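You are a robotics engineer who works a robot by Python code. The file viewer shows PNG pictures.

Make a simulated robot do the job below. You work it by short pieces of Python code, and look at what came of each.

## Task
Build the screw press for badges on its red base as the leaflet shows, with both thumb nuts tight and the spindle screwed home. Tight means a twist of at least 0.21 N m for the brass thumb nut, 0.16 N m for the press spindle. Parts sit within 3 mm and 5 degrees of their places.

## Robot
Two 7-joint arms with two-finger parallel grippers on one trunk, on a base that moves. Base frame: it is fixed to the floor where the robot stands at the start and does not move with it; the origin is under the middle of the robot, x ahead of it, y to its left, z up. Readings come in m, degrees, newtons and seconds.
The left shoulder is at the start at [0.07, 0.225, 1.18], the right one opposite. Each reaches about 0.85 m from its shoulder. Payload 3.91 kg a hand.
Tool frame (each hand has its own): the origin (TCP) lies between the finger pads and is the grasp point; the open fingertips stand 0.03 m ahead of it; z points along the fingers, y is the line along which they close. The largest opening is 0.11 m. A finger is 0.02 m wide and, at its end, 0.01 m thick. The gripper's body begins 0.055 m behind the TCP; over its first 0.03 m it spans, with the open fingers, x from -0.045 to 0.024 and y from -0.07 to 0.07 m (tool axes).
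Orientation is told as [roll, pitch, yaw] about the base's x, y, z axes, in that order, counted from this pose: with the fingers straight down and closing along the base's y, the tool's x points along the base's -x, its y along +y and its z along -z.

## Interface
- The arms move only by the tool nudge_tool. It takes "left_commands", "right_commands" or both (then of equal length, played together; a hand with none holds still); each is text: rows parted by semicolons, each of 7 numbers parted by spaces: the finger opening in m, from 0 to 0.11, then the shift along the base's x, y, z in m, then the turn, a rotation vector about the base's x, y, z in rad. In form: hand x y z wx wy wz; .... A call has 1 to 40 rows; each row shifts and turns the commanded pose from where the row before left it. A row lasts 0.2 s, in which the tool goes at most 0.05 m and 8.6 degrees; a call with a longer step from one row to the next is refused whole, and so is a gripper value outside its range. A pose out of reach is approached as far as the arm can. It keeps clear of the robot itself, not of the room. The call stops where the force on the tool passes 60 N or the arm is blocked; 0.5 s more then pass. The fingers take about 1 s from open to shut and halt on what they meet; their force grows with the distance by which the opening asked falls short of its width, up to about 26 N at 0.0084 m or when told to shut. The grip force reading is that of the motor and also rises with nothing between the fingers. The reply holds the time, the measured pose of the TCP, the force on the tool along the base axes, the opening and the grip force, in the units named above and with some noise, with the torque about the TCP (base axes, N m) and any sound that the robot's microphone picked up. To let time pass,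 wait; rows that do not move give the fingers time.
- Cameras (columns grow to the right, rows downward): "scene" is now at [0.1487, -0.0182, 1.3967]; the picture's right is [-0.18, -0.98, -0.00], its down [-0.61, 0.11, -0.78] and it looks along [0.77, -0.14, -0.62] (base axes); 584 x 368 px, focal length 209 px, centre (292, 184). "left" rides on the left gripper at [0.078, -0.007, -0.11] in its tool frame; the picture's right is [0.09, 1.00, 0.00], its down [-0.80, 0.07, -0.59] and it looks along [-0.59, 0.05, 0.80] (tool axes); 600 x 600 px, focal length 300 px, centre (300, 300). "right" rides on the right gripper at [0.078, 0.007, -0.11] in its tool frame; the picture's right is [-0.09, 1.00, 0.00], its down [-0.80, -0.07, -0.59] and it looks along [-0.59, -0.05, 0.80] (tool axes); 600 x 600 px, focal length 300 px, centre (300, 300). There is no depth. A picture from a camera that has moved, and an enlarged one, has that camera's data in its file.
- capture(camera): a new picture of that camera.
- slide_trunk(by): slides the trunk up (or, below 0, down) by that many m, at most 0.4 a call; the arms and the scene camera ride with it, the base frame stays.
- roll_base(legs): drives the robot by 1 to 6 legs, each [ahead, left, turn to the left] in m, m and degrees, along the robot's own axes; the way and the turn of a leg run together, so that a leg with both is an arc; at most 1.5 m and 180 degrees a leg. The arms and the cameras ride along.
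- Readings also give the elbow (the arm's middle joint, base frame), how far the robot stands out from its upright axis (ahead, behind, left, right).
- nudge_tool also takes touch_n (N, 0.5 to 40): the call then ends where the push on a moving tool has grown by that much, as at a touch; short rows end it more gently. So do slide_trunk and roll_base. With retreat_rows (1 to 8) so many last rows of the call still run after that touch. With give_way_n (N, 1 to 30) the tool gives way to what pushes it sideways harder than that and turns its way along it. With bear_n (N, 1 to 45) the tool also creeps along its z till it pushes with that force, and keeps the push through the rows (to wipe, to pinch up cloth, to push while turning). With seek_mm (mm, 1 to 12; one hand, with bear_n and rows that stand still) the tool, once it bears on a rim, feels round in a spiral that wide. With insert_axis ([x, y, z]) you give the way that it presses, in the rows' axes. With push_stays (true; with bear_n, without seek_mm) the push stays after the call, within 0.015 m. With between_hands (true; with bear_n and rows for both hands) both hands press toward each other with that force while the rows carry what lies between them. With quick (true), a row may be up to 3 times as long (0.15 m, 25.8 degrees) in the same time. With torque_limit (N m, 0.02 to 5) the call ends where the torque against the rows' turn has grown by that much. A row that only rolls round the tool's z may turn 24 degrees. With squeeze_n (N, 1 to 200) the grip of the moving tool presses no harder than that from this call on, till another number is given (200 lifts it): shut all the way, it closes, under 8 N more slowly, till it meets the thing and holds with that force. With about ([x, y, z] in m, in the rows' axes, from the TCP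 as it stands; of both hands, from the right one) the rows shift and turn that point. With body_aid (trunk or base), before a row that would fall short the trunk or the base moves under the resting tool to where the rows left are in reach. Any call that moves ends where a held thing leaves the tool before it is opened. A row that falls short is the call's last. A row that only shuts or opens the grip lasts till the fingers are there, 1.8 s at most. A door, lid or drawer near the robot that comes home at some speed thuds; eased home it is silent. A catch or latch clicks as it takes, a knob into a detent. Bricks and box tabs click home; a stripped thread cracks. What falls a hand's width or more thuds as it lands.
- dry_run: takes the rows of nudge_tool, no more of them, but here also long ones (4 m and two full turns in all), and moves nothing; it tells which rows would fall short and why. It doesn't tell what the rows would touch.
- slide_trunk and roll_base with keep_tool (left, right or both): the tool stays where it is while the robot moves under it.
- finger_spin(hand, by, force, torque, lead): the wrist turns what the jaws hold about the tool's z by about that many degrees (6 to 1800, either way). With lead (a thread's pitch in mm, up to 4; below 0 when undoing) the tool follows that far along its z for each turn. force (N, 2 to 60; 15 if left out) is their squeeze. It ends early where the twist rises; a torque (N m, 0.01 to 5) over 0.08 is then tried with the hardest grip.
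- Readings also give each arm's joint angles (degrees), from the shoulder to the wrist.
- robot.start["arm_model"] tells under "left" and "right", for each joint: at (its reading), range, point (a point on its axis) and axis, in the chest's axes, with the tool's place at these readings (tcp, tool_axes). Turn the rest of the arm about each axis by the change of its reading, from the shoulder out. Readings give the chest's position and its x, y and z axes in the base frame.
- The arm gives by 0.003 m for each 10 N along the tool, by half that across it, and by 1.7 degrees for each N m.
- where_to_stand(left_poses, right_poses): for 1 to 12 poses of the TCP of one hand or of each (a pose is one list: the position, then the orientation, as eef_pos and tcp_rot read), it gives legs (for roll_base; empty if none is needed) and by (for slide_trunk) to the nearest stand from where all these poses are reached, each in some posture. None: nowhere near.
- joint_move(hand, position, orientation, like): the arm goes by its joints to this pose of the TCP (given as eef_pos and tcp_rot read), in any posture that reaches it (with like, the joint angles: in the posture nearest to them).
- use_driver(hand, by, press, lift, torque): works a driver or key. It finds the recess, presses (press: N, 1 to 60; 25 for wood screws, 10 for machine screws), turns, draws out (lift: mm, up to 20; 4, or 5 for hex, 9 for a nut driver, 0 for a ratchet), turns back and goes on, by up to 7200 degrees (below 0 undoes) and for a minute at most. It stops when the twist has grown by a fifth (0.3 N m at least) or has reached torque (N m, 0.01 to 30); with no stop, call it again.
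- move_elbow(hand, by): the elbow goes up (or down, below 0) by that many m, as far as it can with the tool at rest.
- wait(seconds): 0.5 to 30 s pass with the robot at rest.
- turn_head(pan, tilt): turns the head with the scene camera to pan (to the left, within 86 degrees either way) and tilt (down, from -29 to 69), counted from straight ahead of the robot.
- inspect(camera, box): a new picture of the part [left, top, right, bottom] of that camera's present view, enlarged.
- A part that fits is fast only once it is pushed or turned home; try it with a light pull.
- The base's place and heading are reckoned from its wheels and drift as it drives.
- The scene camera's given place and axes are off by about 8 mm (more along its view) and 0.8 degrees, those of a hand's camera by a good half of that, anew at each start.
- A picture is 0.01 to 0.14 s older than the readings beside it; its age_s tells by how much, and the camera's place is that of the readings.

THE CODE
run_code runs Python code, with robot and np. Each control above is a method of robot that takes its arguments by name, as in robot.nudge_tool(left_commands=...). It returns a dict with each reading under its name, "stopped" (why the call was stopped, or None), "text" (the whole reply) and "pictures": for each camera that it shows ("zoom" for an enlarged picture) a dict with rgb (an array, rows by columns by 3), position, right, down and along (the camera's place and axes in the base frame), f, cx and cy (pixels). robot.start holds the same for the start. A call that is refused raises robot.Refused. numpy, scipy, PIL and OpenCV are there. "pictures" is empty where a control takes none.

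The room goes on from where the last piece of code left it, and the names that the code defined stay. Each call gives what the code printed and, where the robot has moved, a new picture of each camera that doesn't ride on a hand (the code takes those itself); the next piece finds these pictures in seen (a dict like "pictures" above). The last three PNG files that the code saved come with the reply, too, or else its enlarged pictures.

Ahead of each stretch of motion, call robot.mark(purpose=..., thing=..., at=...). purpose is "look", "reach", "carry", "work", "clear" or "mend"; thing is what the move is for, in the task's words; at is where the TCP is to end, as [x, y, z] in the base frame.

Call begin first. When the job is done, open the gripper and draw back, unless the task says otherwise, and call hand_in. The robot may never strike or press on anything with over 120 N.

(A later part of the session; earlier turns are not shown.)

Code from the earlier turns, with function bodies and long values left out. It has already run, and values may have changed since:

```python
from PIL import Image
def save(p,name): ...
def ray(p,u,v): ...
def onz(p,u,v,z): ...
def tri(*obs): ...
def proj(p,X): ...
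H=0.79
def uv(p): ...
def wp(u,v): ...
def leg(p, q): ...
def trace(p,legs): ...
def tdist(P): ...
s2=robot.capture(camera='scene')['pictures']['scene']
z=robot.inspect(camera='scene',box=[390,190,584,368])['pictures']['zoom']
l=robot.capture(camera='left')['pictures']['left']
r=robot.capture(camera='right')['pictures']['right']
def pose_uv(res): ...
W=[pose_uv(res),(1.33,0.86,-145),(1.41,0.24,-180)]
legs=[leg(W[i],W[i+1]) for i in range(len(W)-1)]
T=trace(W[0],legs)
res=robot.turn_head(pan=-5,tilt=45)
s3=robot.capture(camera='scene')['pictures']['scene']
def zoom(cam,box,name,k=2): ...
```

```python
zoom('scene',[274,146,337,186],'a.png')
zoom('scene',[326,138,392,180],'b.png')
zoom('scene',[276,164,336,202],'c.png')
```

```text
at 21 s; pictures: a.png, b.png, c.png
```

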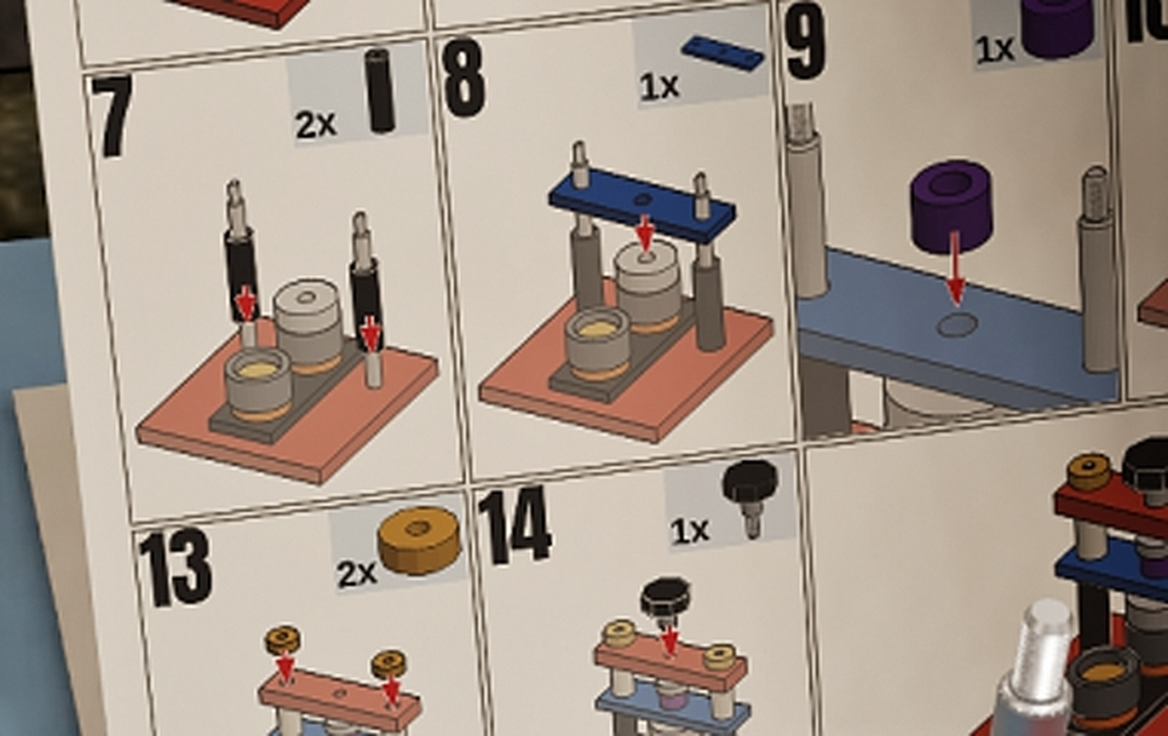

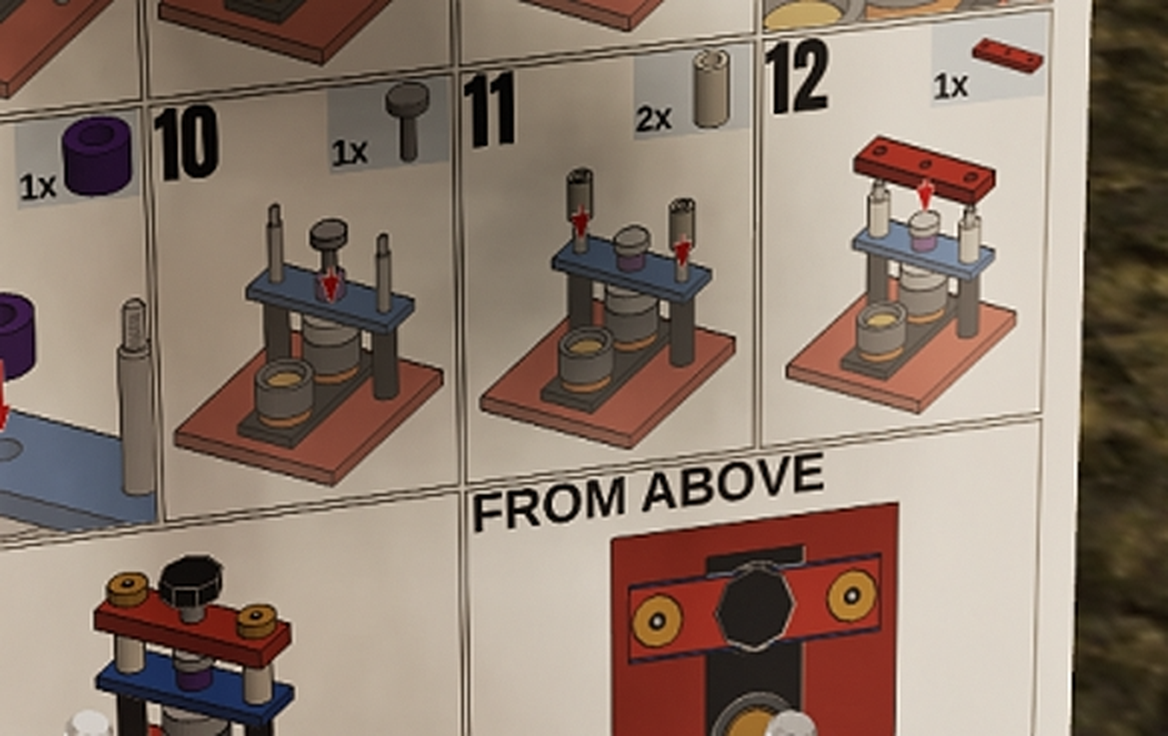

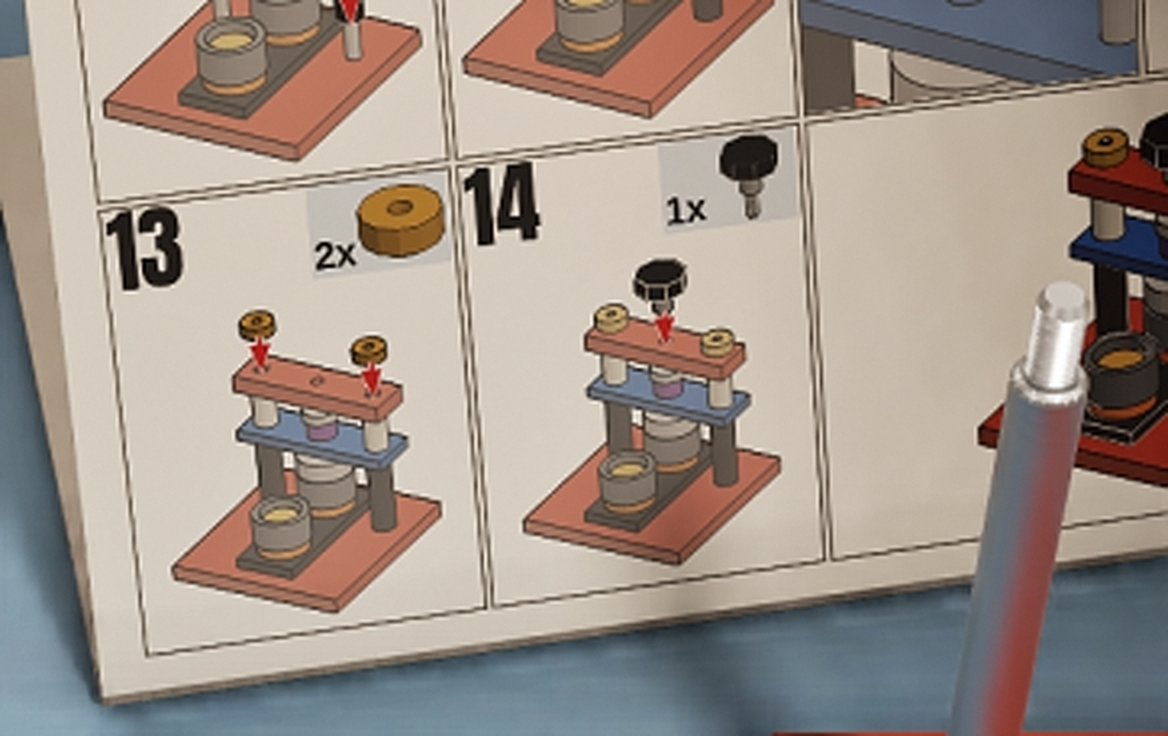

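```python
zoom('scene',[322,158,384,197],'a.png')
zm3=zoom('scene',[100,150,280,284],'b.png')
zb3=zoom('scene',[290,170,410,254],'c.png')
```

```text
at 21 s; pictures: a.png, b.png, c.png
```

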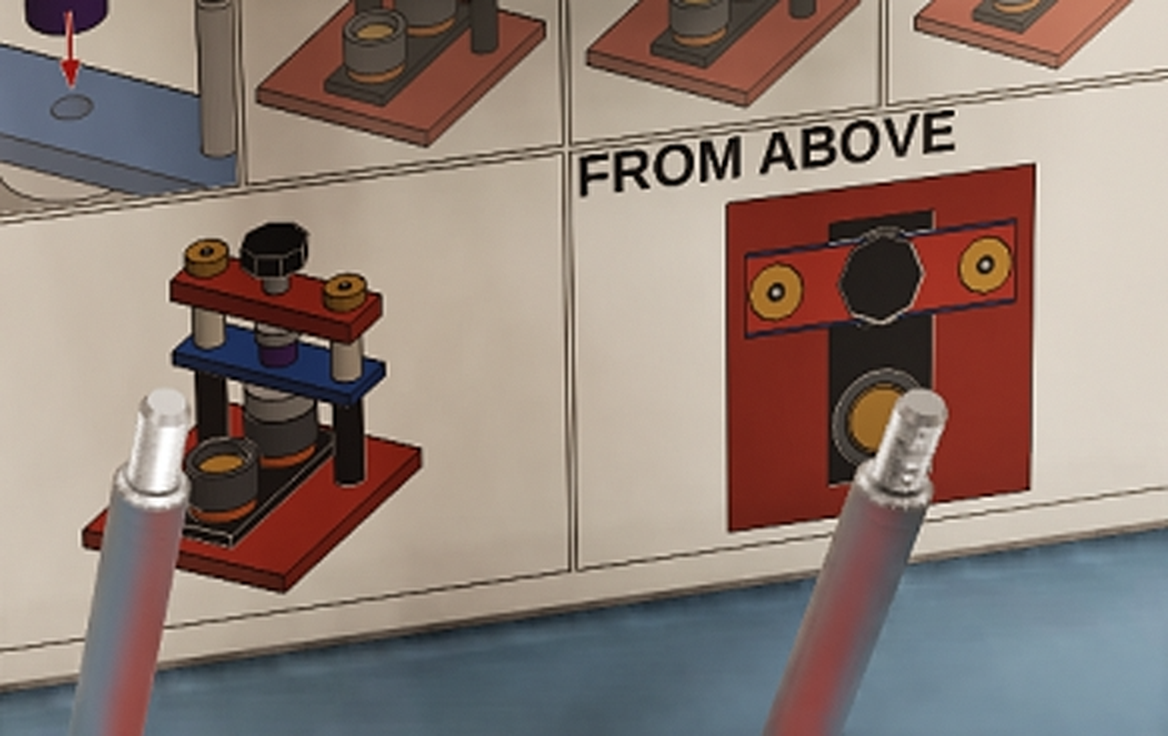

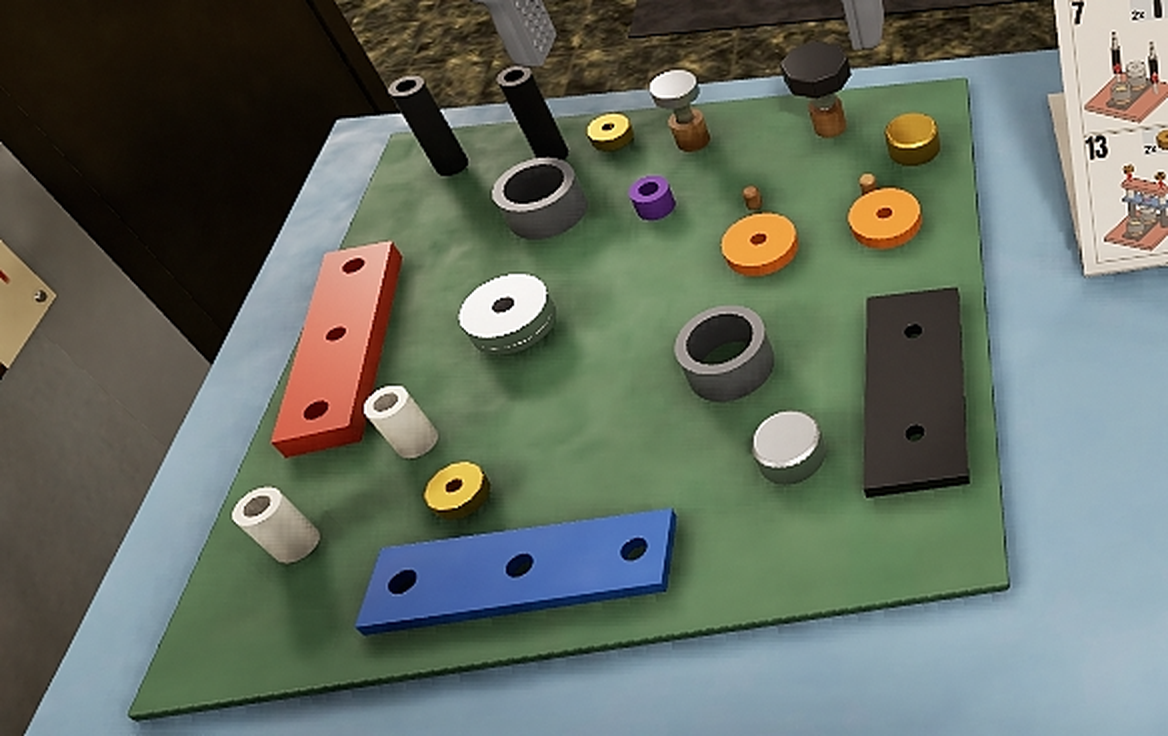

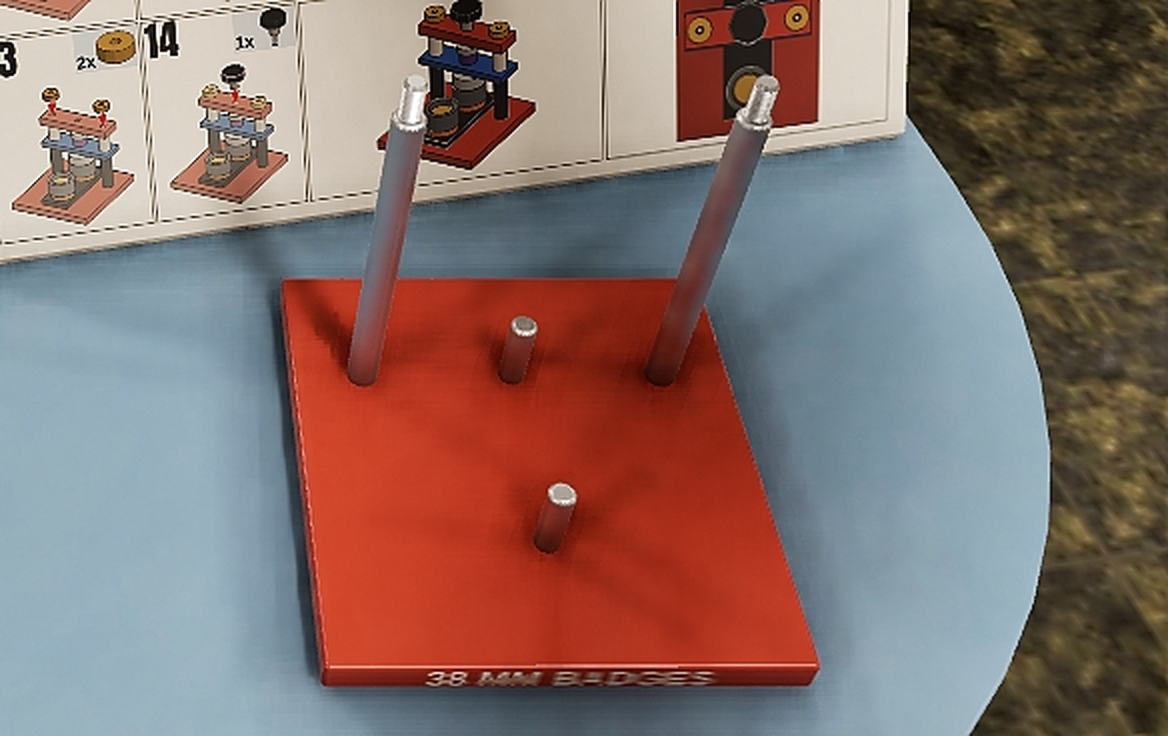

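```python
l3=robot.capture(camera='left')['pictures']['left']; save(l3,'b.png')
r3=robot.capture(camera='right')['pictures']['right']; save(r3,'c.png')
zp3=zoom('scene',[195,152,265,204],'a.png')
print(res['text'])
```

```text
time_s: 20.9
left_eef_pos: [0.8906, -0.1204, 1.1509]
left_tcp_rot: [0.1, 0.2, 161.3]
left_ft_force: [0.3, -0.7, -0.4]
left_ft_torque: [-0.01, -0.01, 0.01]
left_width: 0.1102
left_finger_force: 0.1
left_joint angles: [141.5, 19.0, -122.0, 86.8, -83.8, 48.0, 146.3]
left_elbow: [1.0592, -0.3744, 1.3976]
right_eef_pos: [1.047, 0.3065, 1.1633]
right_tcp_rot: [0.2, 0.1, 161.3]
right_ft_force: [-0.3, 1.0, 0.0]
right_ft_torque: [0.0, -0.02, 0.0]
right_width: 0.11
right_finger_force: 0.0
right_joint angles: [-23.2, 146.9, 29.1, 88.0, -83.2, 50.6, 118.2]
right_elbow: [1.3469, 0.2591, 1.4069]
trunk travel left (down, up): [-0.675, 0.265]
robot x, y, heading: [1.4037, -0.1672, 161.4]
stands out: [0.55, 0.265, 0.383, 0.46]
chest position: [1.3972, -0.1625, 1.1796]
chest axes: [[-0.9471, 0.321, -0.004], [-0.321, -0.9471, 0.0008], [-0.0036, 0.0021, 1.0]]
head pan, tilt: [-5.1, 45.0]
at 21 s; pictures: b.png, c.png, a.png
```

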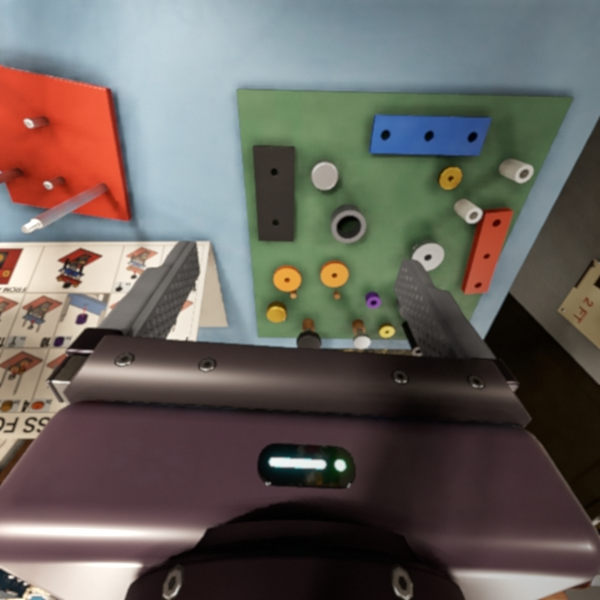

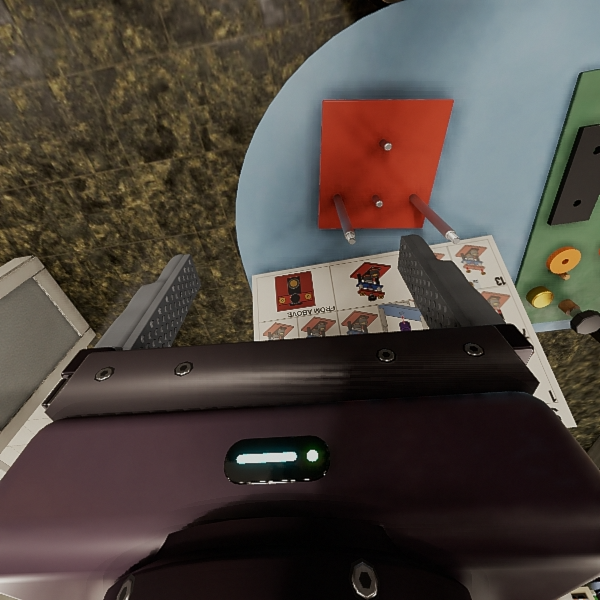

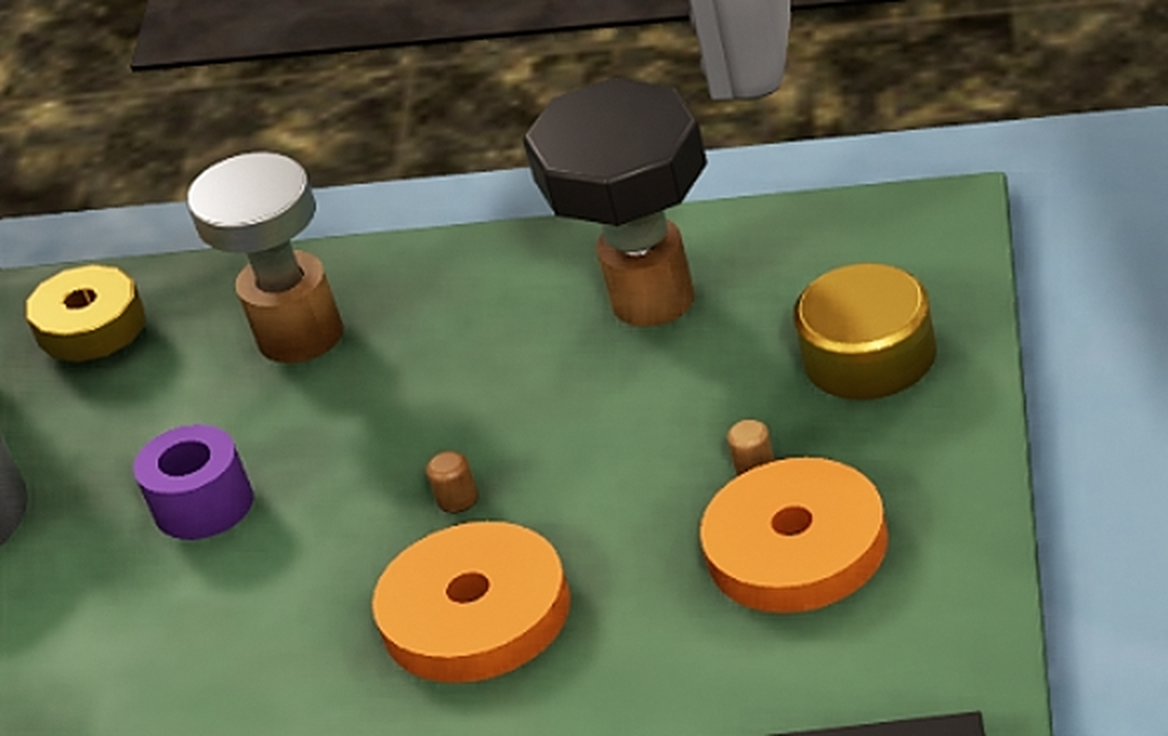

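```python
zl3=zoom('left',[230,80,560,360],'a.png',1.8)
zr3=zoom('right',[300,85,480,265],'b.png',1.8)
print(zl3['rgb'].shape,zl3['f'],zr3['f'],zm3['f'],zb3['f'])
```

```text
(600, 600, 3) 545.1 999.4 573.2 914.4
at 21 s; pictures: a.png, b.png
```

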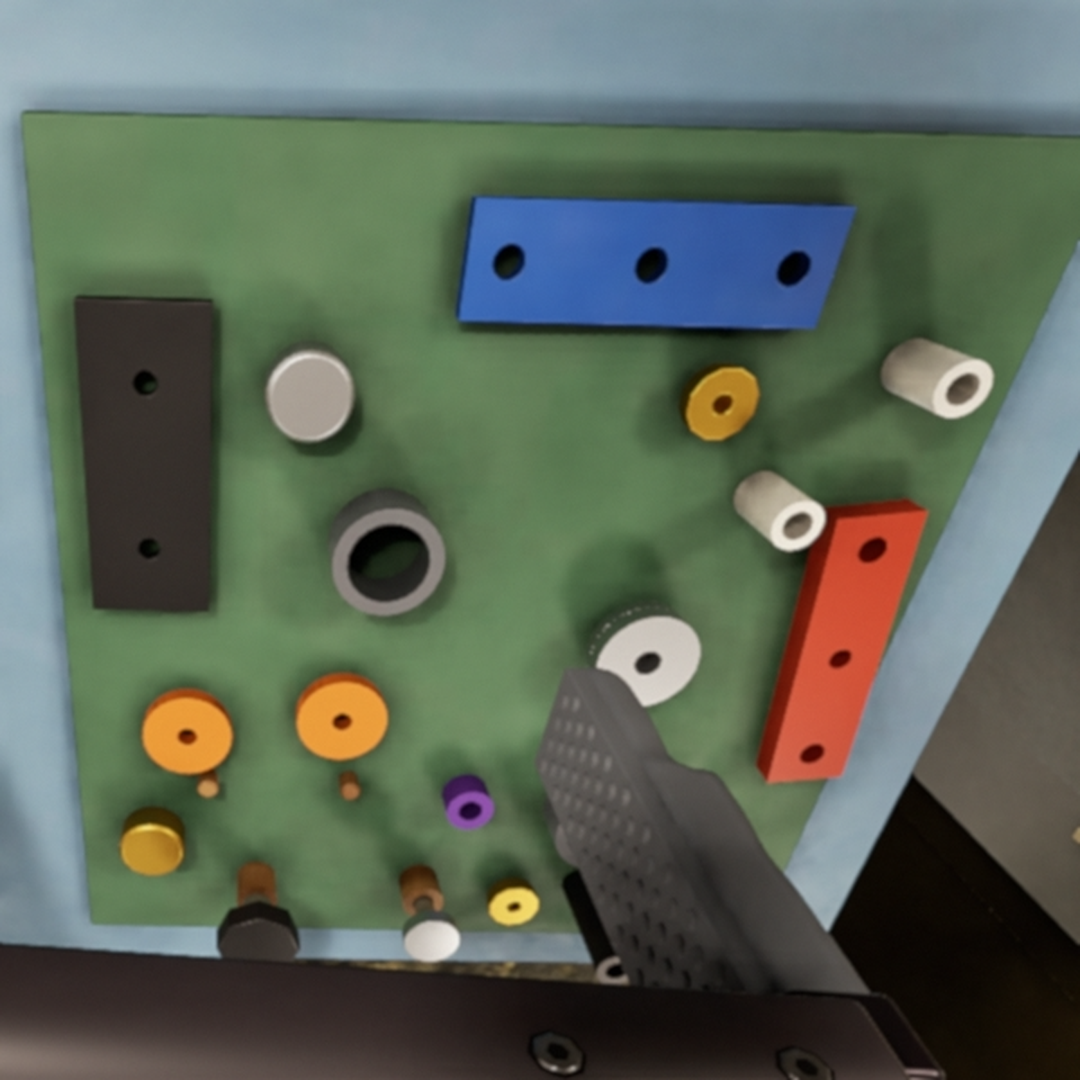

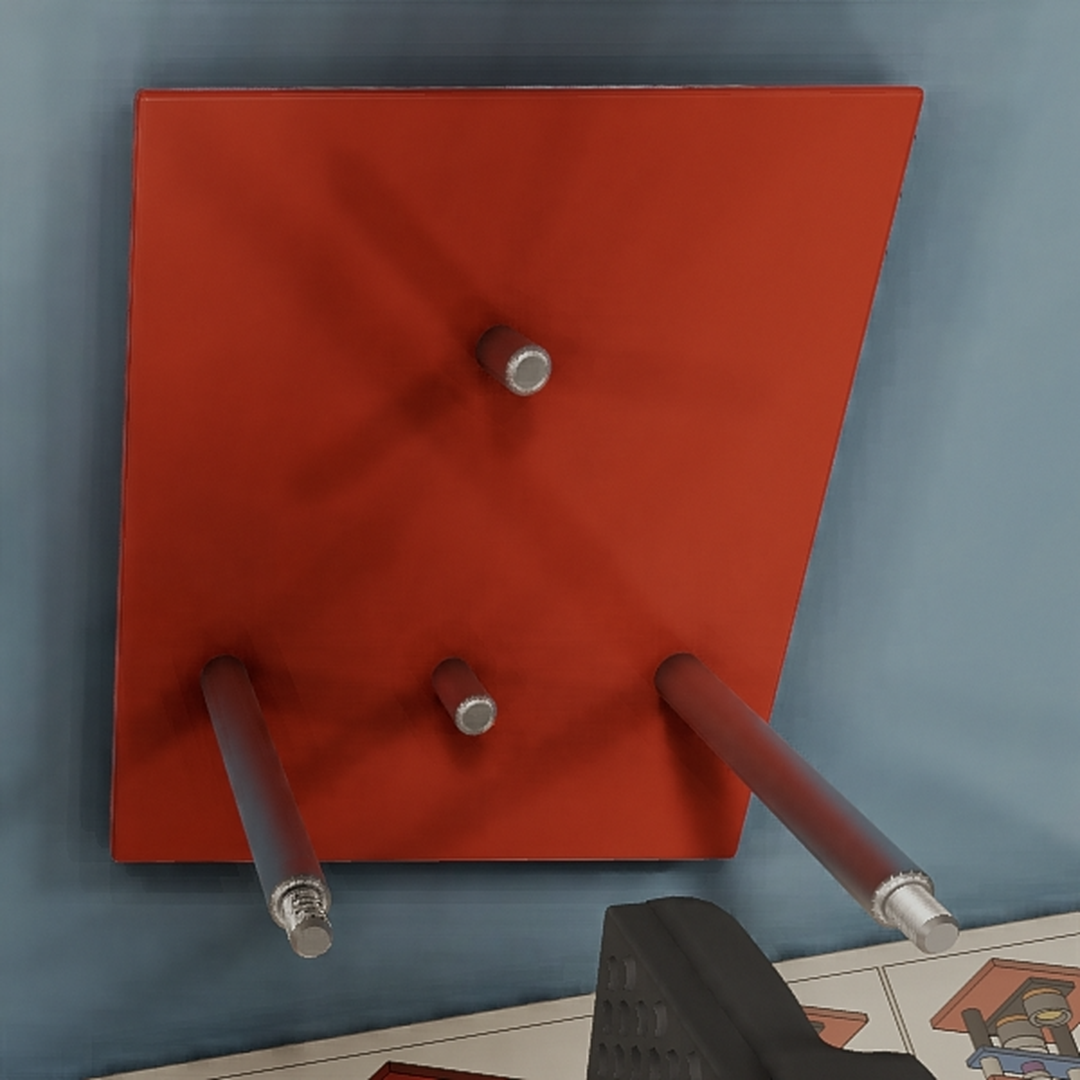

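```python
def S(p,k): 
    q=dict(p); q['f']=p['f']*k; q['cx']=p['cx']*k; q['cy']=p['cy']*k; return q
A,B=S(zm3,2),S(zl3,1.8)
obs=dict(blk1=((915,432),(145,382)),blk2=((912,330),(149,547)),steel=((786,438),(310,394)),ring1=((721,338),(388,561)),
 or1=((759,239),(342,721)),or2=((884,212),(187,736)),brass=((912,128),(152,848)),purple=((650,187),(470,810)),upper=((504,304),(648,662)),
 ram=((674,85),(432,940)),nut2=((608,126),(514,906)),nut1=((454,485),(722,404)),w1=((385,401),(797,526)),w2=((257,506),(963,389)),
 blue1=((634,548),(509,261)),blue2=((519,565),(651,264)),blue3=((402,581),(793,268)),red1=((316,410),(872,549)),red2=((336,333),(840,658)),red3=((353,265),(812,753)),
 spindle=((815,62),(258,945)),bt1=((514,75),(617,970)),peg1=((751,190),(351,790)),peg2=((868,179),(208,788)),matc1=((1008,585),(24,113)),matc2=((967,79),(92,921)))
P={}
for n,(a_,b_) in obs.items():
    x,e=tri((A,*a_),(B,*b_));P[n]=x;print(n,x,uv(x),np.round(e[0]*1000,1))
A,B=S(zb3,2),S(zr3,1.8)
obs=dict(pinF=((562,494),(528,370)),pinR=((524,326),(476,715)),postL=((415,83),(938,933)),postR=((767,83),(311,938)),c1=((326,664),(921,93)),c2=((818,664),(139,96)),c3=((284,280),(735,857)),c4=((704,280),(112,860)),pLb=((362,375),(680,676)),pRb=((661,375),(224,676)))
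for n,(a_,b_) in obs.items():
    x,e=tri((A,*a_),(B,*b_));P[n]=x;print(n,x,uv(x),np.round(e[0]*1000,1))
for n,px,zz in (('ring2',(534,183),0.83),('bt2',(406,86),0.885)):
    P[n]=onz(S(zm3,2),*px,zz);print(n,P[n],uv(P[n]))
print('table edge',uv(onz(s3,66,332,H)),uv(onz(s3,345,283,H)),'cab bottom',uv(onz(s3,320,337,0.0)),uv(onz(s3,175,364,0.0)))
```

```text
blk1 [ 0.8731 -0.082   0.8073] [0.8601 0.1708] 2.2
blk2 [ 0.8017 -0.0632  0.8106] [0.7864 0.1685] 2.5
steel [ 0.853  -0.1513  0.8156] [0.8607 0.0987] 2.4
ring1 [ 0.7736 -0.1725  0.8256] [0.7907 0.0557] 2.3
or1 [ 0.6791 -0.1368  0.8047] [0.6899 0.0629] 2.8
or2 [ 0.6941 -0.0529  0.8108] [0.6803 0.1476] 2.6
brass [ 0.6326 -0.0148  0.8235] [0.6105 0.1665] 1.5
purple [ 0.6073 -0.1977  0.813 ] [ 0.6385 -0.0159] 2.4
upper [ 0.6823 -0.2954  0.8152] [ 0.7382 -0.0882] 2.5
ram [ 0.5441 -0.1631  0.8467] [ 0.568  -0.0008] 2.7
nut2 [ 0.5175 -0.2192  0.8044] [ 0.5586 -0.0622] 3.0
nut1 [ 0.8018 -0.3299  0.8054] [ 0.8627 -0.0871] 2.8
w1 [ 0.7469 -0.3561  0.8297] [ 0.8175 -0.1279] 2.8
w2 [ 0.7924 -0.418   0.8292] [ 0.8788 -0.1742] 2.4
blue1 [ 0.8817 -0.2415  0.8046] [0.9139 0.0205] 2.6
blue2 [ 0.866  -0.2995  0.8026] [ 0.9155 -0.0396] 2.9
blue3 [ 0.8499 -0.3577  0.8013] [ 0.9167 -0.1   ] 2.9
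red1 [ 0.712  -0.4062  0.8027] [ 0.7983 -0.1858] 2.6
red2 [ 0.6515 -0.3986  0.8019] [ 0.7382 -0.1959] 2.5
red3 [ 0.5885 -0.3927  0.7984] [ 0.6762 -0.2082] 2.6
spindle [ 0.585  -0.066   0.8671] [0.5795 0.1039] 2.1
bt1 [ 0.5038 -0.2654  0.8582] [ 0.5586 -0.1104] 2.7
peg1 [ 0.6371 -0.1335  0.8118] [0.6487 0.0541] 2.2
peg2 [ 0.6573 -0.0551  0.8104] [0.6457 0.135 ] 2.4
matc1 [ 0.9766 -0.0619  0.7913] [0.9536 0.2197] 1.9
matc2 [0.5674 0.0453 0.8008] [0.5308 0.2055] 2.3
pinF [1.0045 0.1941 0.8311] [0.9072 0.473 ] 0.1
pinR [0.9342 0.2245 0.8308] [0.8311 0.4821] 0.4
postL [0.9123 0.1698 0.9616] [0.8258 0.4234] 0.6
postR [0.9588 0.2781 0.9609] [0.8393 0.5404] 0.2
c1 [1.0154 0.096  0.8   ] [0.9457 0.3821] 0.7
c2 [1.084  0.2535 0.7991] [0.9664 0.5527] 0.3
c3 [0.8543 0.1656 0.7999] [0.7714 0.4027] 0.8
c4 [0.9245 0.3243 0.8012] [0.7933 0.5749] 1.9
pLb [0.9108 0.17   0.8009] [0.8243 0.4231] 0.7
pRb [0.9583 0.2789 0.8001] [0.8387 0.541 ] 0.7
ring2 [ 0.5909 -0.2697  0.83  ] [ 0.6433 -0.0897]
bt2 [ 0.5243 -0.3274  0.885 ] [ 0.596 -0.164]
table edge [ 1.0816 -0.2615] [1.0569 0.4258] cab bottom [1.0595 0.4319] [ 1.0766 -0.3177]
at 21 s; pictures: none, as the robot has not moved
```

```python
from scipy.spatial.transform import Rotation as Rot
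from scipy.optimize import least_squares
AM=robot.start['arm_model']
def rv(w): return Rot.from_rotvec(w).as_matrix()
def Rz(d): return rv([0,0,np.radians(d)])
R0=np.diag([-1.,1,-1])
def rpy2R(r): return Rot.from_euler('xyz',r,degrees=True).as_matrix()@R0
def R2rpy(R): return Rot.from_matrix(R@R0.T).as_euler('xyz',degrees=True)
def fk(h,q,pts=False):
    m=AM[h];R=np.eye(3);t=np.zeros(3);out=[]
    for i in range(7):
        ax=np.array(m['axis'][i]);ax=ax/np.linalg.norm(ax);p=np.array(m['point'][i]);out.append(R@p+t)
        th=np.radians(q[i]-m['at'][i]);K=np.array([[0,-ax[2],ax[1]],[ax[2],0,-ax[0]],[-ax[1],ax[0],0]])
        Ri=np.eye(3)+np.sin(th)*K+(1-np.cos(th))*K@K
        t=t+R@(p-Ri@p);R=R@Ri
    X=R@np.array(m['tcp'])+t;RR=R@np.array(m['tool_axes']).T
    return (X,RR,out) if pts else (X,RR)
def toolR(az,tilt):
    # fingers tilted by tilt from straight down toward azimuth az, camera on the upper/outer side
    a=np.radians(az);t=np.radians(tilt);f=np.array([np.cos(a),np.sin(a),0]);up=np.array([0,0,1.])
    z=f*np.sin(t)-up*np.cos(t);x=f*np.cos(t)+up*np.sin(t);return np.column_stack([x,np.cross(z,x),z])
rng=np.random.default_rng(0)
def ik(h,X,R,n=5,q0=None):
    lo,hi=np.array(AM[h]['range']).T;best=None
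    def f(q):
        x,r=fk(h,q);mg=np.minimum(q-lo,hi-q)
        return np.r_[(x-X)*1000,Rot.from_matrix(r@R.T).as_rotvec()*200,0.03*np.maximum(0,30-mg)]
    for i in range(n):
        s_=np.array(q0) if (q0 is not None and i==0) else lo+(hi-lo)*rng.uniform(.2,.8,7)
        o=least_squares(f,np.clip(s_,lo+.1,hi-.1),bounds=(lo,hi),max_nfev=40)
        if best is None or o.cost<best.cost: best=o
        if best.cost<0.05: break
    q=best.x;return q,float(np.linalg.norm(best.fun[:6])),float(np.minimum(q-lo,hi-q).min())
# check the model
C=np.array(res['chest axes']).T;cp=np.array(res['chest position'])
for h in('left','right'):
    x,r=fk(h,res[h+'_joint angles']);print(C@x+cp,res[h+'_eef_pos'],R2rpy(C@r))
def test(h,stand,zc,T):
    print('--',h,stand,zc)
    Rs=Rz(stand[2]);q=None
    for n,(p,az,tl) in T.items():
        X=Rs.T@(np.array(p)-np.array([stand[0],stand[1],zc]));R=Rs.T@toolR(az,tl)
        q,e,mg=ik(h,X,R,4,q);print(f'{n:8s} err {e:5.1f} margin {mg:4.0f}',np.round(q))
T=dict(blk=((0.84,0.17,0.82),180,35),pinR=((0.845,0.48,0.83),173,35),pinRh=((0.845,0.48,0.92),173,35),postRh=((0.853,0.54,1.06),173,35),postLh=((0.84,0.42,1.06),173,35),bt2=((0.61,-0.164,0.88),200,35),
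 red=((0.738,-0.196,0.83),190,0),blue=((0.915,-0.04,0.83),90,0),top=((0.832,0.482,1.0),83,0),nut2=((0.559,-0.062,0.83),180,0),spin=((0.58,0.104,0.88),180,0),nutR=((0.839,0.54,0.98),150,0),w2=((0.879,-0.174,0.85),200,0))
import time;t0=time.time()
test('left',(1.365,0.22,140),1.15,T);print(time.time()-t0)
test('right',(1.365,-0.04,220),1.15,T)
```

```text
[ 0.8956 -0.123   1.1539] [0.8906, -0.1204, 1.1509] [  0.101   -0.1426 161.2732]
[1.0509 0.3044 1.166 ] [1.047, 0.3065, 1.1633] [  0.0255  -0.1211 161.2399]
-- left (1.365, 0.22, 140) 1.15
blk      err   0.0 margin   11 [-24.  17.  24. 133. -55. -80. -92.]
pinR     err   0.0 margin   19 [  28.   20.  -43.   98.   -0.  -96. -109.]
pinRh    err   0.0 margin   11 [ 116.   14. -125.   96.  -73.  -10.   21.]
postRh   err   0.0 margin   14 [ 135.    0. -130.   83.  -70.   16.   16.]
postLh   err   0.0 margin   13 [ 144.   21. -132.  109.  -71.    9.   18.]
bt2      err   0.0 margin   28 [ 116.  108. -114.   77.  -56.  -24.  -69.]
red      err   0.1 margin   26 [ 29. 107. -67.  72. -58.  25. -64.]
blue     err   0.0 margin   15 [  51.  126.  -84.  129.  -56.    2. -136.]
top      err   0.1 margin   14 [ 124.   14. -131.   73.  -70.   41.  -93.]
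nut2     err   0.0 margin   23 [ 51.  44.  29.  29.  27. -92. 142.]
spin     err   0.0 margin   15 [105.  28. 132.  42.  63.  44.  53.]
nutR     err   0.1 margin   13 [ 117.    2. -132.   57.  -71.   45.  -28.]
w2       err   0.0 margin   16 [ 51. 131. -88. 108. -55.  15. -48.]
6.067605018615723
-- right (1.365, -0.04, 220) 1.15
blk      err   0.0 margin   11 [103.   5. 122. 133.  56. -46.  -1.]
pinR     err   0.0 margin   24 [142.  64.  86.  92.  60. -12. -27.]
pinRh    err   0.0 margin   18 [148.  53.  74.  97.  66.  -5. -25.]
postRh   err   0.0 margin    7 [163.  48.  53.  81.  77.  10. -13.]
postLh   err   0.0 margin   17 [153.  27.  68. 110.  66.  11. -20.]
bt2      err   0.0 margin   26 [ 78.  55. -81.  76. -58. -28. -58.]
red      err   0.0 margin   18 [ 101.   33. -125.   69.  -66.   19.  -23.]
blue     err   0.0 margin   10 [ 108.   72. -123.  127.  -74.   -5.   93.]
top      err   0.0 margin   14 [ 27. 133. -74.  75. -62.  45.   7.]
nut2     err   0.0 margin   12 [ 67.  20.  11.  18.  38. -86. 160.]
spin     err   0.0 margin   16 [103.  32. 128.  38.  68.  42.  55.]
nutR     err   0.0 margin   20 [ 24. 127. -83.  63. -55.  52. -64.]
w2       err   0.0 margin   15 [ 108.   44. -121.  105.  -69.    8.  -10.]
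at 21 s; pictures: none, as the robot has not moved
```

```python
def rowsto(p0,R0_,targets,w=0.06):
    out=[];p=np.array(p0);R=R0_
    for X,RR in targets:
        d=np.array(X)-p;wv=Rot.from_matrix(RR@R.T).as_rotvec();out.append(f'{w} '+' '.join(f'{v:.5f}' for v in np.r_[d,wv]));p=np.array(X);R=RR
    return '; '.join(out)
def emul(h,stand,seq,dz=0):
    # seq in room frame -> as if the robot stood at stand
    xy=res['robot x, y, heading'];Rn=Rz(xy[2]);Rs=Rz(stand[2]);T=[]
    for p,az,tl in seq:
        X=Rn@Rs.T@(np.array(p)-np.array([stand[0],stand[1],dz]))+np.array([xy[0],xy[1],0]);T.append((X,Rn@Rs.T@toolR(az,tl)))
    o=robot.dry_run(**{h+'_commands':rowsto(res[h+'_eef_pos'],rpy2R(res[h+'_tcp_rot']),T)})
    print(h,stand,dz,o['text'])
seqL=[((0.9,0.15,1.1),90,0),((0.84,0.17,0.95),180,35),((0.84,0.17,0.82),180,35),((0.9,0.3,0.92),176,35),((0.92,0.47,0.92),173,35),((0.845,0.48,0.83),173,35),((0.92,0.47,0.92),173,35),((0.9,0.42,1.07),173,35),((0.853,0.54,1.07),173,35),((0.853,0.54,0.89),173,35),((0.92,0.5,0.95),173,35),((0.7,-0.1,0.95),190,35),((0.61,-0.164,0.88),200,35)]
for st in [(1.365,0.22,140),(1.365,0.30,160),(1.39,0.24,178)]:
    emul('left',st,seqL)
seqR=[((0.9,0.3,1.1),270,0)]+seqL[1:]
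for st in [(1.365,-0.04,220),(1.365,0.0,200),(1.365,0.05,180)]:
    emul('right',st,seqR)
```

```text
left (1.365, 0.22, 140) 0 left hand would fall short: row 1, 2, 3, 12, 13 (row 1: joint 5, 7 at its end (1 is at the shoulder); short by 0.248 m and 106.0 degrees; another posture of the arm reaches the last pose; with body_aid the robot looks for a place from which the rows are in reach)
left (1.365, 0.3, 160) 0 left hand would fall short: row 1, 2, 3, 4, 5, 6, 7, 8, 9, 10, 11, 12, 13 (row 1: joint 5, 7 at its end (1 is at the shoulder); short by 0.171 m and 84.0 degrees; another posture of the arm reaches the last pose; with body_aid the robot looks for a place from which the rows are in reach)
left (1.39, 0.24, 178) 0 left hand would fall short: row 1, 2, 3, 4, 5, 6, 7, 8, 9, 10, 11, 12, 13 (row 1: joint 5, 7 at its end (1 is at the shoulder); short by 0.041 m and 68.0 degrees; another posture of the arm reaches the last pose; with body_aid the robot looks for a place from which the rows are in reach)
right (1.365, -0.04, 220) 0 right hand would fall short: row 1, 2, 3, 4, 5, 6, 7, 8, 9, 10, 11, 12, 13 (row 1: joint 5, 7 at its end (1 is at the shoulder); short by 0.202 m and 62.0 degrees; another posture of the arm reaches the last pose; with body_aid the robot looks for a place from which the rows are in reach)
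right (1.365, 0.0, 200) 0 right hand would fall short: row 1, 2, 3, 4, 5, 6, 7, 8, 9, 10, 11, 12, 13 (row 1: joint 5, 7 at its end (1 is at the shoulder); short by 0.098 m and 55.0 degrees; another posture of the arm reaches the last pose; with body_aid the robot looks for a place from which the rows are in reach)
right (1.365, 0.05, 180) 0 right hand would fall short: row 1, 2, 3, 4, 5, 6, 7, 8, 9, 10, 11, 12, 13 (row 1: joint 5, 7 at its end (1 is at the shoulder); short by 0.057 m and 47.0 degrees; no clear posture reaches the last pose from here; it does with the base 0.2 m ahead and 0.0 to the left; with body_aid the robot looks for a place from which the rows are in reach)
at 21 s; pictures: scene
```

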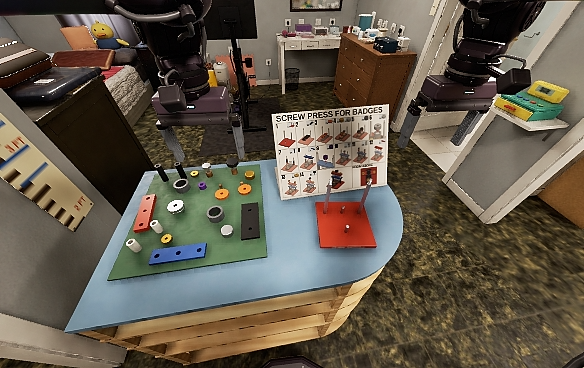

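```python
seqL[0]=((0.9,0.15,1.1),270,0);seqR[0]=((0.9,0.3,1.1),90,0)
for st in [(1.365,0.22,140),(1.365,0.30,160),(1.39,0.24,178)]:
    emul('left',st,seqL)
for st in [(1.365,-0.04,220),(1.365,0.0,200),(1.365,0.05,180)]:
    emul('right',st,seqR)
seq2=[((0.84,0.17,0.95),180,0),((0.738,-0.196,0.95),190,0),((0.738,-0.196,0.83),190,0),((0.8,0.1,1.05),140,0),((0.832,0.482,1.03),83,0),((0.832,0.482,0.9),83,0),((0.832,0.482,1.05),83,0),((0.559,-0.062,0.95),180,0),((0.559,-0.062,0.83),180,0),((0.58,0.104,0.88),180,0),((0.839,0.54,1.0),150,0)]
for st in [(1.365,0.22,140),(1.365,0.26,145)]:
    emul('left',st,seqL[:1]+seq2)
for st in [(1.365,-0.04,220),(1.365,-0.02,210)]:
    emul('right',st,seqR[:1]+seq2)
```

```text
left (1.365, 0.22, 140) 0 left hand would fall short: row 1, 2, 3, 12, 13 (row 1: joint 1, 5 at its end (1 is at the shoulder); short by 0.098 m and 16.0 degrees; another posture of the arm reaches the last pose; with body_aid the robot looks for a place from which the rows are in reach)
left (1.365, 0.3, 160) 0 every row is in reach
left (1.39, 0.24, 178) 0 left hand would fall short: row 5, 6, 7, 8, 9, 10, 11, 12 (row 5: the arm would meet the robot's body; short by 0.03 m and 1.0 degrees; another posture of the arm reaches the last pose; with body_aid the robot looks for a place from which the rows are in reach)
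right (1.365, -0.04, 220) 0 right hand would fall short: row 1, 2, 12, 13 (row 1: joint 2, 5 at its end (1 is at the shoulder); short by 0.052 m and 7.0 degrees; another posture of the arm reaches the last pose; with body_aid the robot looks for a place from which the rows are in reach)
right (1.365, 0.0, 200) 0 every row is in reach
right (1.365, 0.05, 180) 0 right hand would fall short: row 3, 4, 12, 13 (row 3: joint 1, 2 at its end (1 is at the shoulder); short by 0.114 m and 0.0 degrees; no clear posture reaches the last pose from here; it does with the base 0.2 m ahead and 0.0 to the left; with body_aid the robot looks for a place from which the rows are in reach)
left (1.365, 0.22, 140) 0 left hand would fall short: row 1, 2, 3, 4, 5, 6, 9, 10 (row 1: joint 1, 5 at its end (1 is at the shoulder); short by 0.098 m and 16.0 degrees; another posture of the arm reaches the last pose; with body_aid the robot looks for a place from which the rows are in reach)
left (1.365, 0.26, 145) 0 left hand would fall short: row 1, 2, 3, 4, 5, 6, 9, 10, 11 (row 1: joint 1, 3, 5 at its end (1 is at the shoulder); short by 0.095 m and 17.0 degrees; another posture of the arm reaches the last pose; with body_aid the robot looks for a place from which the rows are in reach)
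right (1.365, -0.04, 220) 0 right hand would fall short: row 1, 2, 4, 9, 10, 11 (row 1: joint 2, 5 at its end (1 is at the shoulder); short by 0.052 m and 7.0 degrees; another posture of the arm reaches the last pose; with body_aid the robot looks for a place from which the rows are in reach)
right (1.365, -0.02, 210) 0 right hand would fall short: row 3, 4, 5, 9, 10, 11 (row 3: joint 1, 2 at its end (1 is at the shoulder); short by 0.101 m and 2.0 degrees; another posture of the arm reaches the last pose; with body_aid the robot looks for a place from which the rows are in reach)
at 21 s; pictures: scene
```

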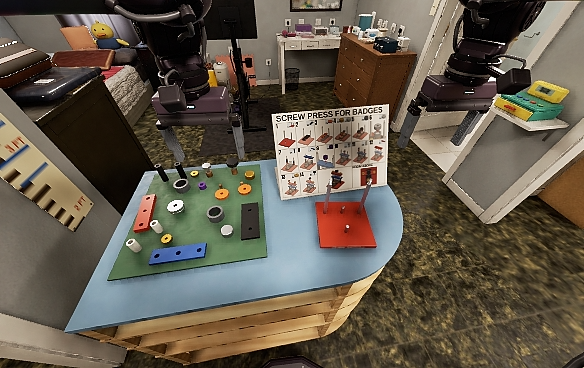

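```python
import re
def emul2(h,stand,seq,dz=0):
    xy=res['robot x, y, heading'];Rn=Rz(xy[2]);Rs=Rz(stand[2]);T=[]
    for n,p,az,tl in seq:
        X=Rn@Rs.T@(np.array(p)-np.array([stand[0],stand[1],dz]))+np.array([xy[0],xy[1],0]);T.append((X,Rn@Rs.T@toolR(az,tl)))
    o=robot.dry_run(**{h+'_commands':rowsto(res[h+'_eef_pos'],rpy2R(res[h+'_tcp_rot']),T)})
    m=re.search(r'short: row ([\d, ]+)',o['text'])
    return [seq[int(i)-1][0] for i in m.group(1).replace(' ','').split(',') if i] if m else []
pre=[('p0',(0.86,0.12,1.08),270,0),('p1',(0.84,0.17,0.95),180,30)]
sA=pre+[('blk',(0.85,0.17,0.82),180,35),('t',(0.9,0.3,0.92),176,35),('Fup',(0.92,0.47,0.92),173,35),('F',(0.92,0.473,0.825),173,35),('Rup',(0.845,0.48,0.9),173,35),('R',(0.845,0.48,0.83),173,35),('Fup2',(0.92,0.47,0.92),173,35),('t2',(0.88,0.2,0.95),173,35),('steel',(0.872,0.099,0.82),173,35),('brass',(0.62,0.167,0.825),173,35),('bt2',(0.61,-0.164,0.88),195,35),('bt1',(0.57,-0.11,0.88),185,35),('t3',(0.86,0.2,1.07),173,35),('PRh',(0.853,0.54,1.07),173,35),('PR',(0.853,0.54,0.89),173,35)]
sB=pre+[('blueup',(0.915,-0.04,0.95),90,0),('blue',(0.915,-0.04,0.83),90,0),('t',(0.88,0.1,1.03),90,0),('top',(0.832,0.482,1.01),83,0),('topd',(0.832,0.482,0.9),83,0),('top2',(0.832,0.482,1.03),83,0),('t2',(0.8,0.1,1.03),140,10),('w2',(0.89,-0.174,0.85),173,35),('w1',(0.83,-0.128,0.85),173,35),('red',(0.738,-0.196,0.83),190,0),('ram',(0.58,0.0,0.86),173,35)]
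sC=pre+[('nut1',(0.863,-0.087,0.83),180,0),('t',(0.8,0.1,1.03),160,0),('nutL',(0.826,0.423,0.98),130,0),('nutR',(0.839,0.54,0.98),130,0),('t2',(0.75,0.15,1.0),160,0),('spin',(0.58,0.104,0.885),170,0),('nut2',(0.559,-0.062,0.83),180,0)]
t0=time.time()
for hd in (150,160):
  for v in (0.24,0.30):
    for dz in (-0.07,0,0.07):
        st=(1.36,v,hd);print(st,dz,[emul2('left',st,s_,dz) for s_ in (sA,sB,sC)],round(time.time()-t0))
```

```text
(1.36, 0.24, 150) -0.07 [['p0', 'p1', 't2', 'steel', 'PRh', 'PR'], ['p0', 'p1', 'blueup', 'blue', 't', 'top', 't2', 'w2', 'w1', 'red', 'ram'], ['p0', 'p1', 'nut1', 't', 'nutL', 'spin', 'nut2']] 3
(1.36, 0.24, 150) 0 [['p0', 'p1', 't3', 'PRh', 'PR'], ['p0', 'p1', 'blueup', 'blue', 't', 'top', 't2', 'w2', 'w1', 'red', 'ram'], ['p0', 'p1', 'nutL', 'nutR', 't2', 'spin', 'nut2']] 6
(1.36, 0.24, 150) 0.07 [['p0', 'p1'], ['p0', 'p1', 'top', 'topd', 'top2', 't2'], ['p0', 'p1', 't', 'nutL', 'nutR', 't2', 'spin', 'nut2']] 8
(1.36, 0.3, 150) -0.07 [['p0', 'p1', 'blk', 't', 't2', 'steel', 'brass', 'PRh', 'PR'], ['p0', 'p1', 'blueup', 'blue', 't', 'top', 't2', 'w2', 'w1', 'red', 'ram'], ['p0', 'p1', 'nut1', 't', 'nutL', 't2', 'spin', 'nut2']] 10
(1.36, 0.3, 150) 0 [['p0', 'p1', 't2', 'steel', 't3', 'PRh', 'PR'], ['p0', 'p1', 'blueup', 'blue', 't', 'top', 't2', 'w2', 'w1', 'red', 'ram'], ['p0', 'p1', 'nut1', 't', 'nutL', 'nut2']] 13
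(1.36, 0.3, 150) 0.07 [['p0', 'p1', 't3', 'PRh', 'PR'], ['p0', 'p1', 'top', 'topd', 'top2', 't2'], ['p0', 'p1', 'nutL', 'nutR', 't2', 'spin', 'nut2']] 16
(1.36, 0.24, 160) -0.07 [['PRh'], ['blueup', 'blue', 't', 'top', 'top2', 'w2', 'w1', 'red'], ['nut1', 't', 'nutR', 't2', 'spin', 'nut2']] 20
(1.36, 0.24, 160) 0 [[], ['blueup', 'blue', 't'], ['nutR', 'spin', 'nut2']] 24
(1.36, 0.24, 160) 0.07 [[], [], ['nutR', 'spin', 'nut2']] 27
(1.36, 0.3, 160) -0.07 [['p0', 'p1'], ['p0', 'p1', 'blueup', 'blue', 't', 't2', 'w2', 'w1', 'red', 'ram'], ['p0', 'p1', 'nut1', 't', 'spin', 'nut2']] 30
(1.36, 0.3, 160) 0 [['p0', 'p1'], ['p0', 'p1', 'top', 'topd', 'top2', 't2'], ['p0', 'p1', 't', 'nutL', 'nutR', 't2', 'spin', 'nut2']] 32
(1.36, 0.3, 160) 0.07 [[], ['t', 'top', 'topd', 'top2', 't2'], ['spin', 'nut2']] 35
at 21 s; pictures: scene
```

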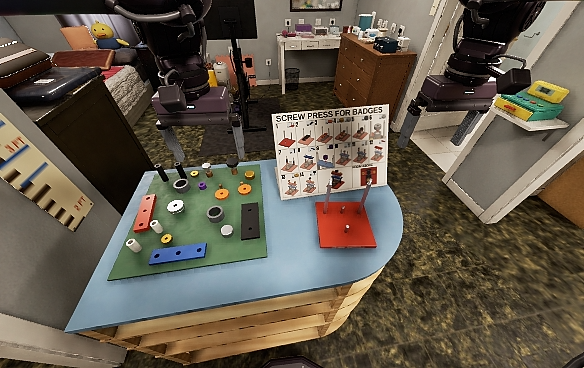

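```python
for u_ in (1.375,1.395):
  for v,hd in ((0.24,158),(0.24,163),(0.27,162),(0.21,160)):
    for dz in (0.05,0.11):
        st=(u_,v,hd);print(st,dz,[emul2('left',st,s_,dz) for s_ in (sA,sB,sC)])
```

```text
(1.375, 0.24, 158) 0.05 [[], [], ['nutR', 'spin', 'nut2']]
(1.375, 0.24, 158) 0.11 [[], [], ['nutR', 'spin', 'nut2']]
(1.375, 0.24, 163) 0.05 [[], ['blueup', 'top', 'topd', 'top2'], ['nutR', 't2', 'spin', 'nut2']]
(1.375, 0.24, 163) 0.11 [['PR'], ['topd', 'top2'], ['nutR', 't2', 'spin', 'nut2']]
(1.375, 0.27, 162) 0.05 [[], [], ['nutR', 'spin', 'nut2']]
(1.375, 0.27, 162) 0.11 [[], [], ['nutR', 'spin', 'nut2']]
(1.375, 0.21, 160) 0.05 [['PRh', 'PR'], ['blueup', 'top', 'topd', 'top2'], ['nutR', 't2', 'spin', 'nut2']]
(1.375, 0.21, 160) 0.11 [['PRh', 'PR'], ['top', 'topd', 'top2'], ['nutR', 't2', 'spin', 'nut2']]
(1.395, 0.24, 158) 0.05 [[], [], ['nutR', 'spin', 'nut2']]
(1.395, 0.24, 158) 0.11 [[], [], ['nutR', 'spin', 'nut2']]
(1.395, 0.24, 163) 0.05 [[], ['top', 'topd', 'top2'], ['nutR', 't2', 'spin', 'nut2']]
(1.395, 0.24, 163) 0.11 [['PR'], ['top', 'topd', 'top2'], ['nutR', 't2', 'spin', 'nut2']]
(1.395, 0.27, 162) 0.05 [[], ['blueup'], ['nutR', 'spin', 'nut2']]
(1.395, 0.27, 162) 0.11 [[], [], ['nutR', 'spin', 'nut2']]
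(1.395, 0.21, 160) 0.05 [['PRh', 'PR'], ['top', 'topd', 'top2'], ['nutR', 't2', 'spin', 'nut2']]
(1.395, 0.21, 160) 0.11 [['PRh'], ['top', 'topd', 'top2'], ['nutR', 't2', 'spin', 'nut2']]
at 21 s; pictures: scene
```

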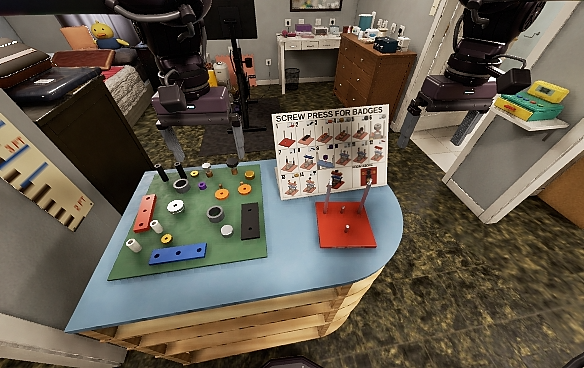

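```python
robot.mark(purpose='reach',thing='stand for the parts on the mat and the red base',at=[*wp(0.87,0.32),1.23])
p=pose_uv(res);L=leg(p,(1.385,0.255,158));print(L)
res=robot.roll_base(legs=[L]);print(res['stopped'],pose_uv(res))
res=robot.slide_trunk(by=0.08)
res=robot.turn_head(pan=14,tilt=48);print(res['text'])
for i in range(5):
    o=robot.capture(camera='left');print(o['pictures']['left']['position'],o['pictures']['left']['along'],[k for k in o])
s4=robot.capture(camera='scene')['pictures']['scene']
l4=robot.capture(camera='left')['pictures']['left']; save(l4,'b.png')
r4=robot.capture(camera='right')['pictures']['right']; save(r4,'c.png')
```

```text
[0.010799781976432884, -0.01230670800289775, -20.0]
None (np.float64(1.3798101624696057), np.float64(0.24991137538255553), 157.4)
time_s: 25.6
left_eef_pos: [0.9357, 0.0705, 1.2323]
left_tcp_rot: [0.1, 0.1, 140.8]
left_ft_force: [0.0, -0.1, -1.1]
left_ft_torque: [0.01, 0.0, 0.0]
left_width: 0.1102
left_finger_force: 0.0
left_joint angles: [141.5, 19.0, -122.0, 86.7, -83.9, 48.0, 146.2]
left_elbow: [1.0042, -0.2263, 1.4799]
right_eef_pos: [1.2321, 0.4169, 1.2422]
right_tcp_rot: [0.1, 0.1, 140.7]
right_ft_force: [0.8, 0.0, -0.1]
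right_ft_torque: [-0.02, 0.02, 0.03]
right_width: 0.11
right_finger_force: 0.1
right_joint angles: [-23.1, 146.9, 29.0, 88.0, -83.1, 50.7, 118.1]
right_elbow: [1.4935, 0.2629, 1.4877]
trunk travel left (down, up): [-0.755, 0.185]
robot x, y, heading: [1.3937, -0.1546, 140.8]
stands out: [0.55, 0.265, 0.383, 0.46]
chest position: [1.3944, -0.1437, 1.2593]
chest axes: [[-0.7751, 0.6319, -0.004], [-0.6319, -0.7751, 0.0008], [-0.0026, 0.0032, 1.0]]
head pan, tilt: [14.1, 48.0]
[0.9991 0.0276 1.3422] [-0.4924  0.3314 -0.8048] ['stopped', 'text', 'taken', 'pictures']
[0.9991 0.0276 1.3422] [-0.4924  0.3314 -0.8048] ['stopped', 'text', 'taken', 'pictures']
[0.9991 0.0276 1.3422] [-0.4924  0.3314 -0.8048] ['stopped', 'text', 'taken', 'pictures']
[0.9991 0.0276 1.3422] [-0.4924  0.3314 -0.8048] ['stopped', 'text', 'taken', 'pictures']
[0.9991 0.0276 1.3422] [-0.4924  0.3314 -0.8048] ['stopped', 'text', 'taken', 'pictures']
at 26 s; pictures: scene, b.png, c.png
```

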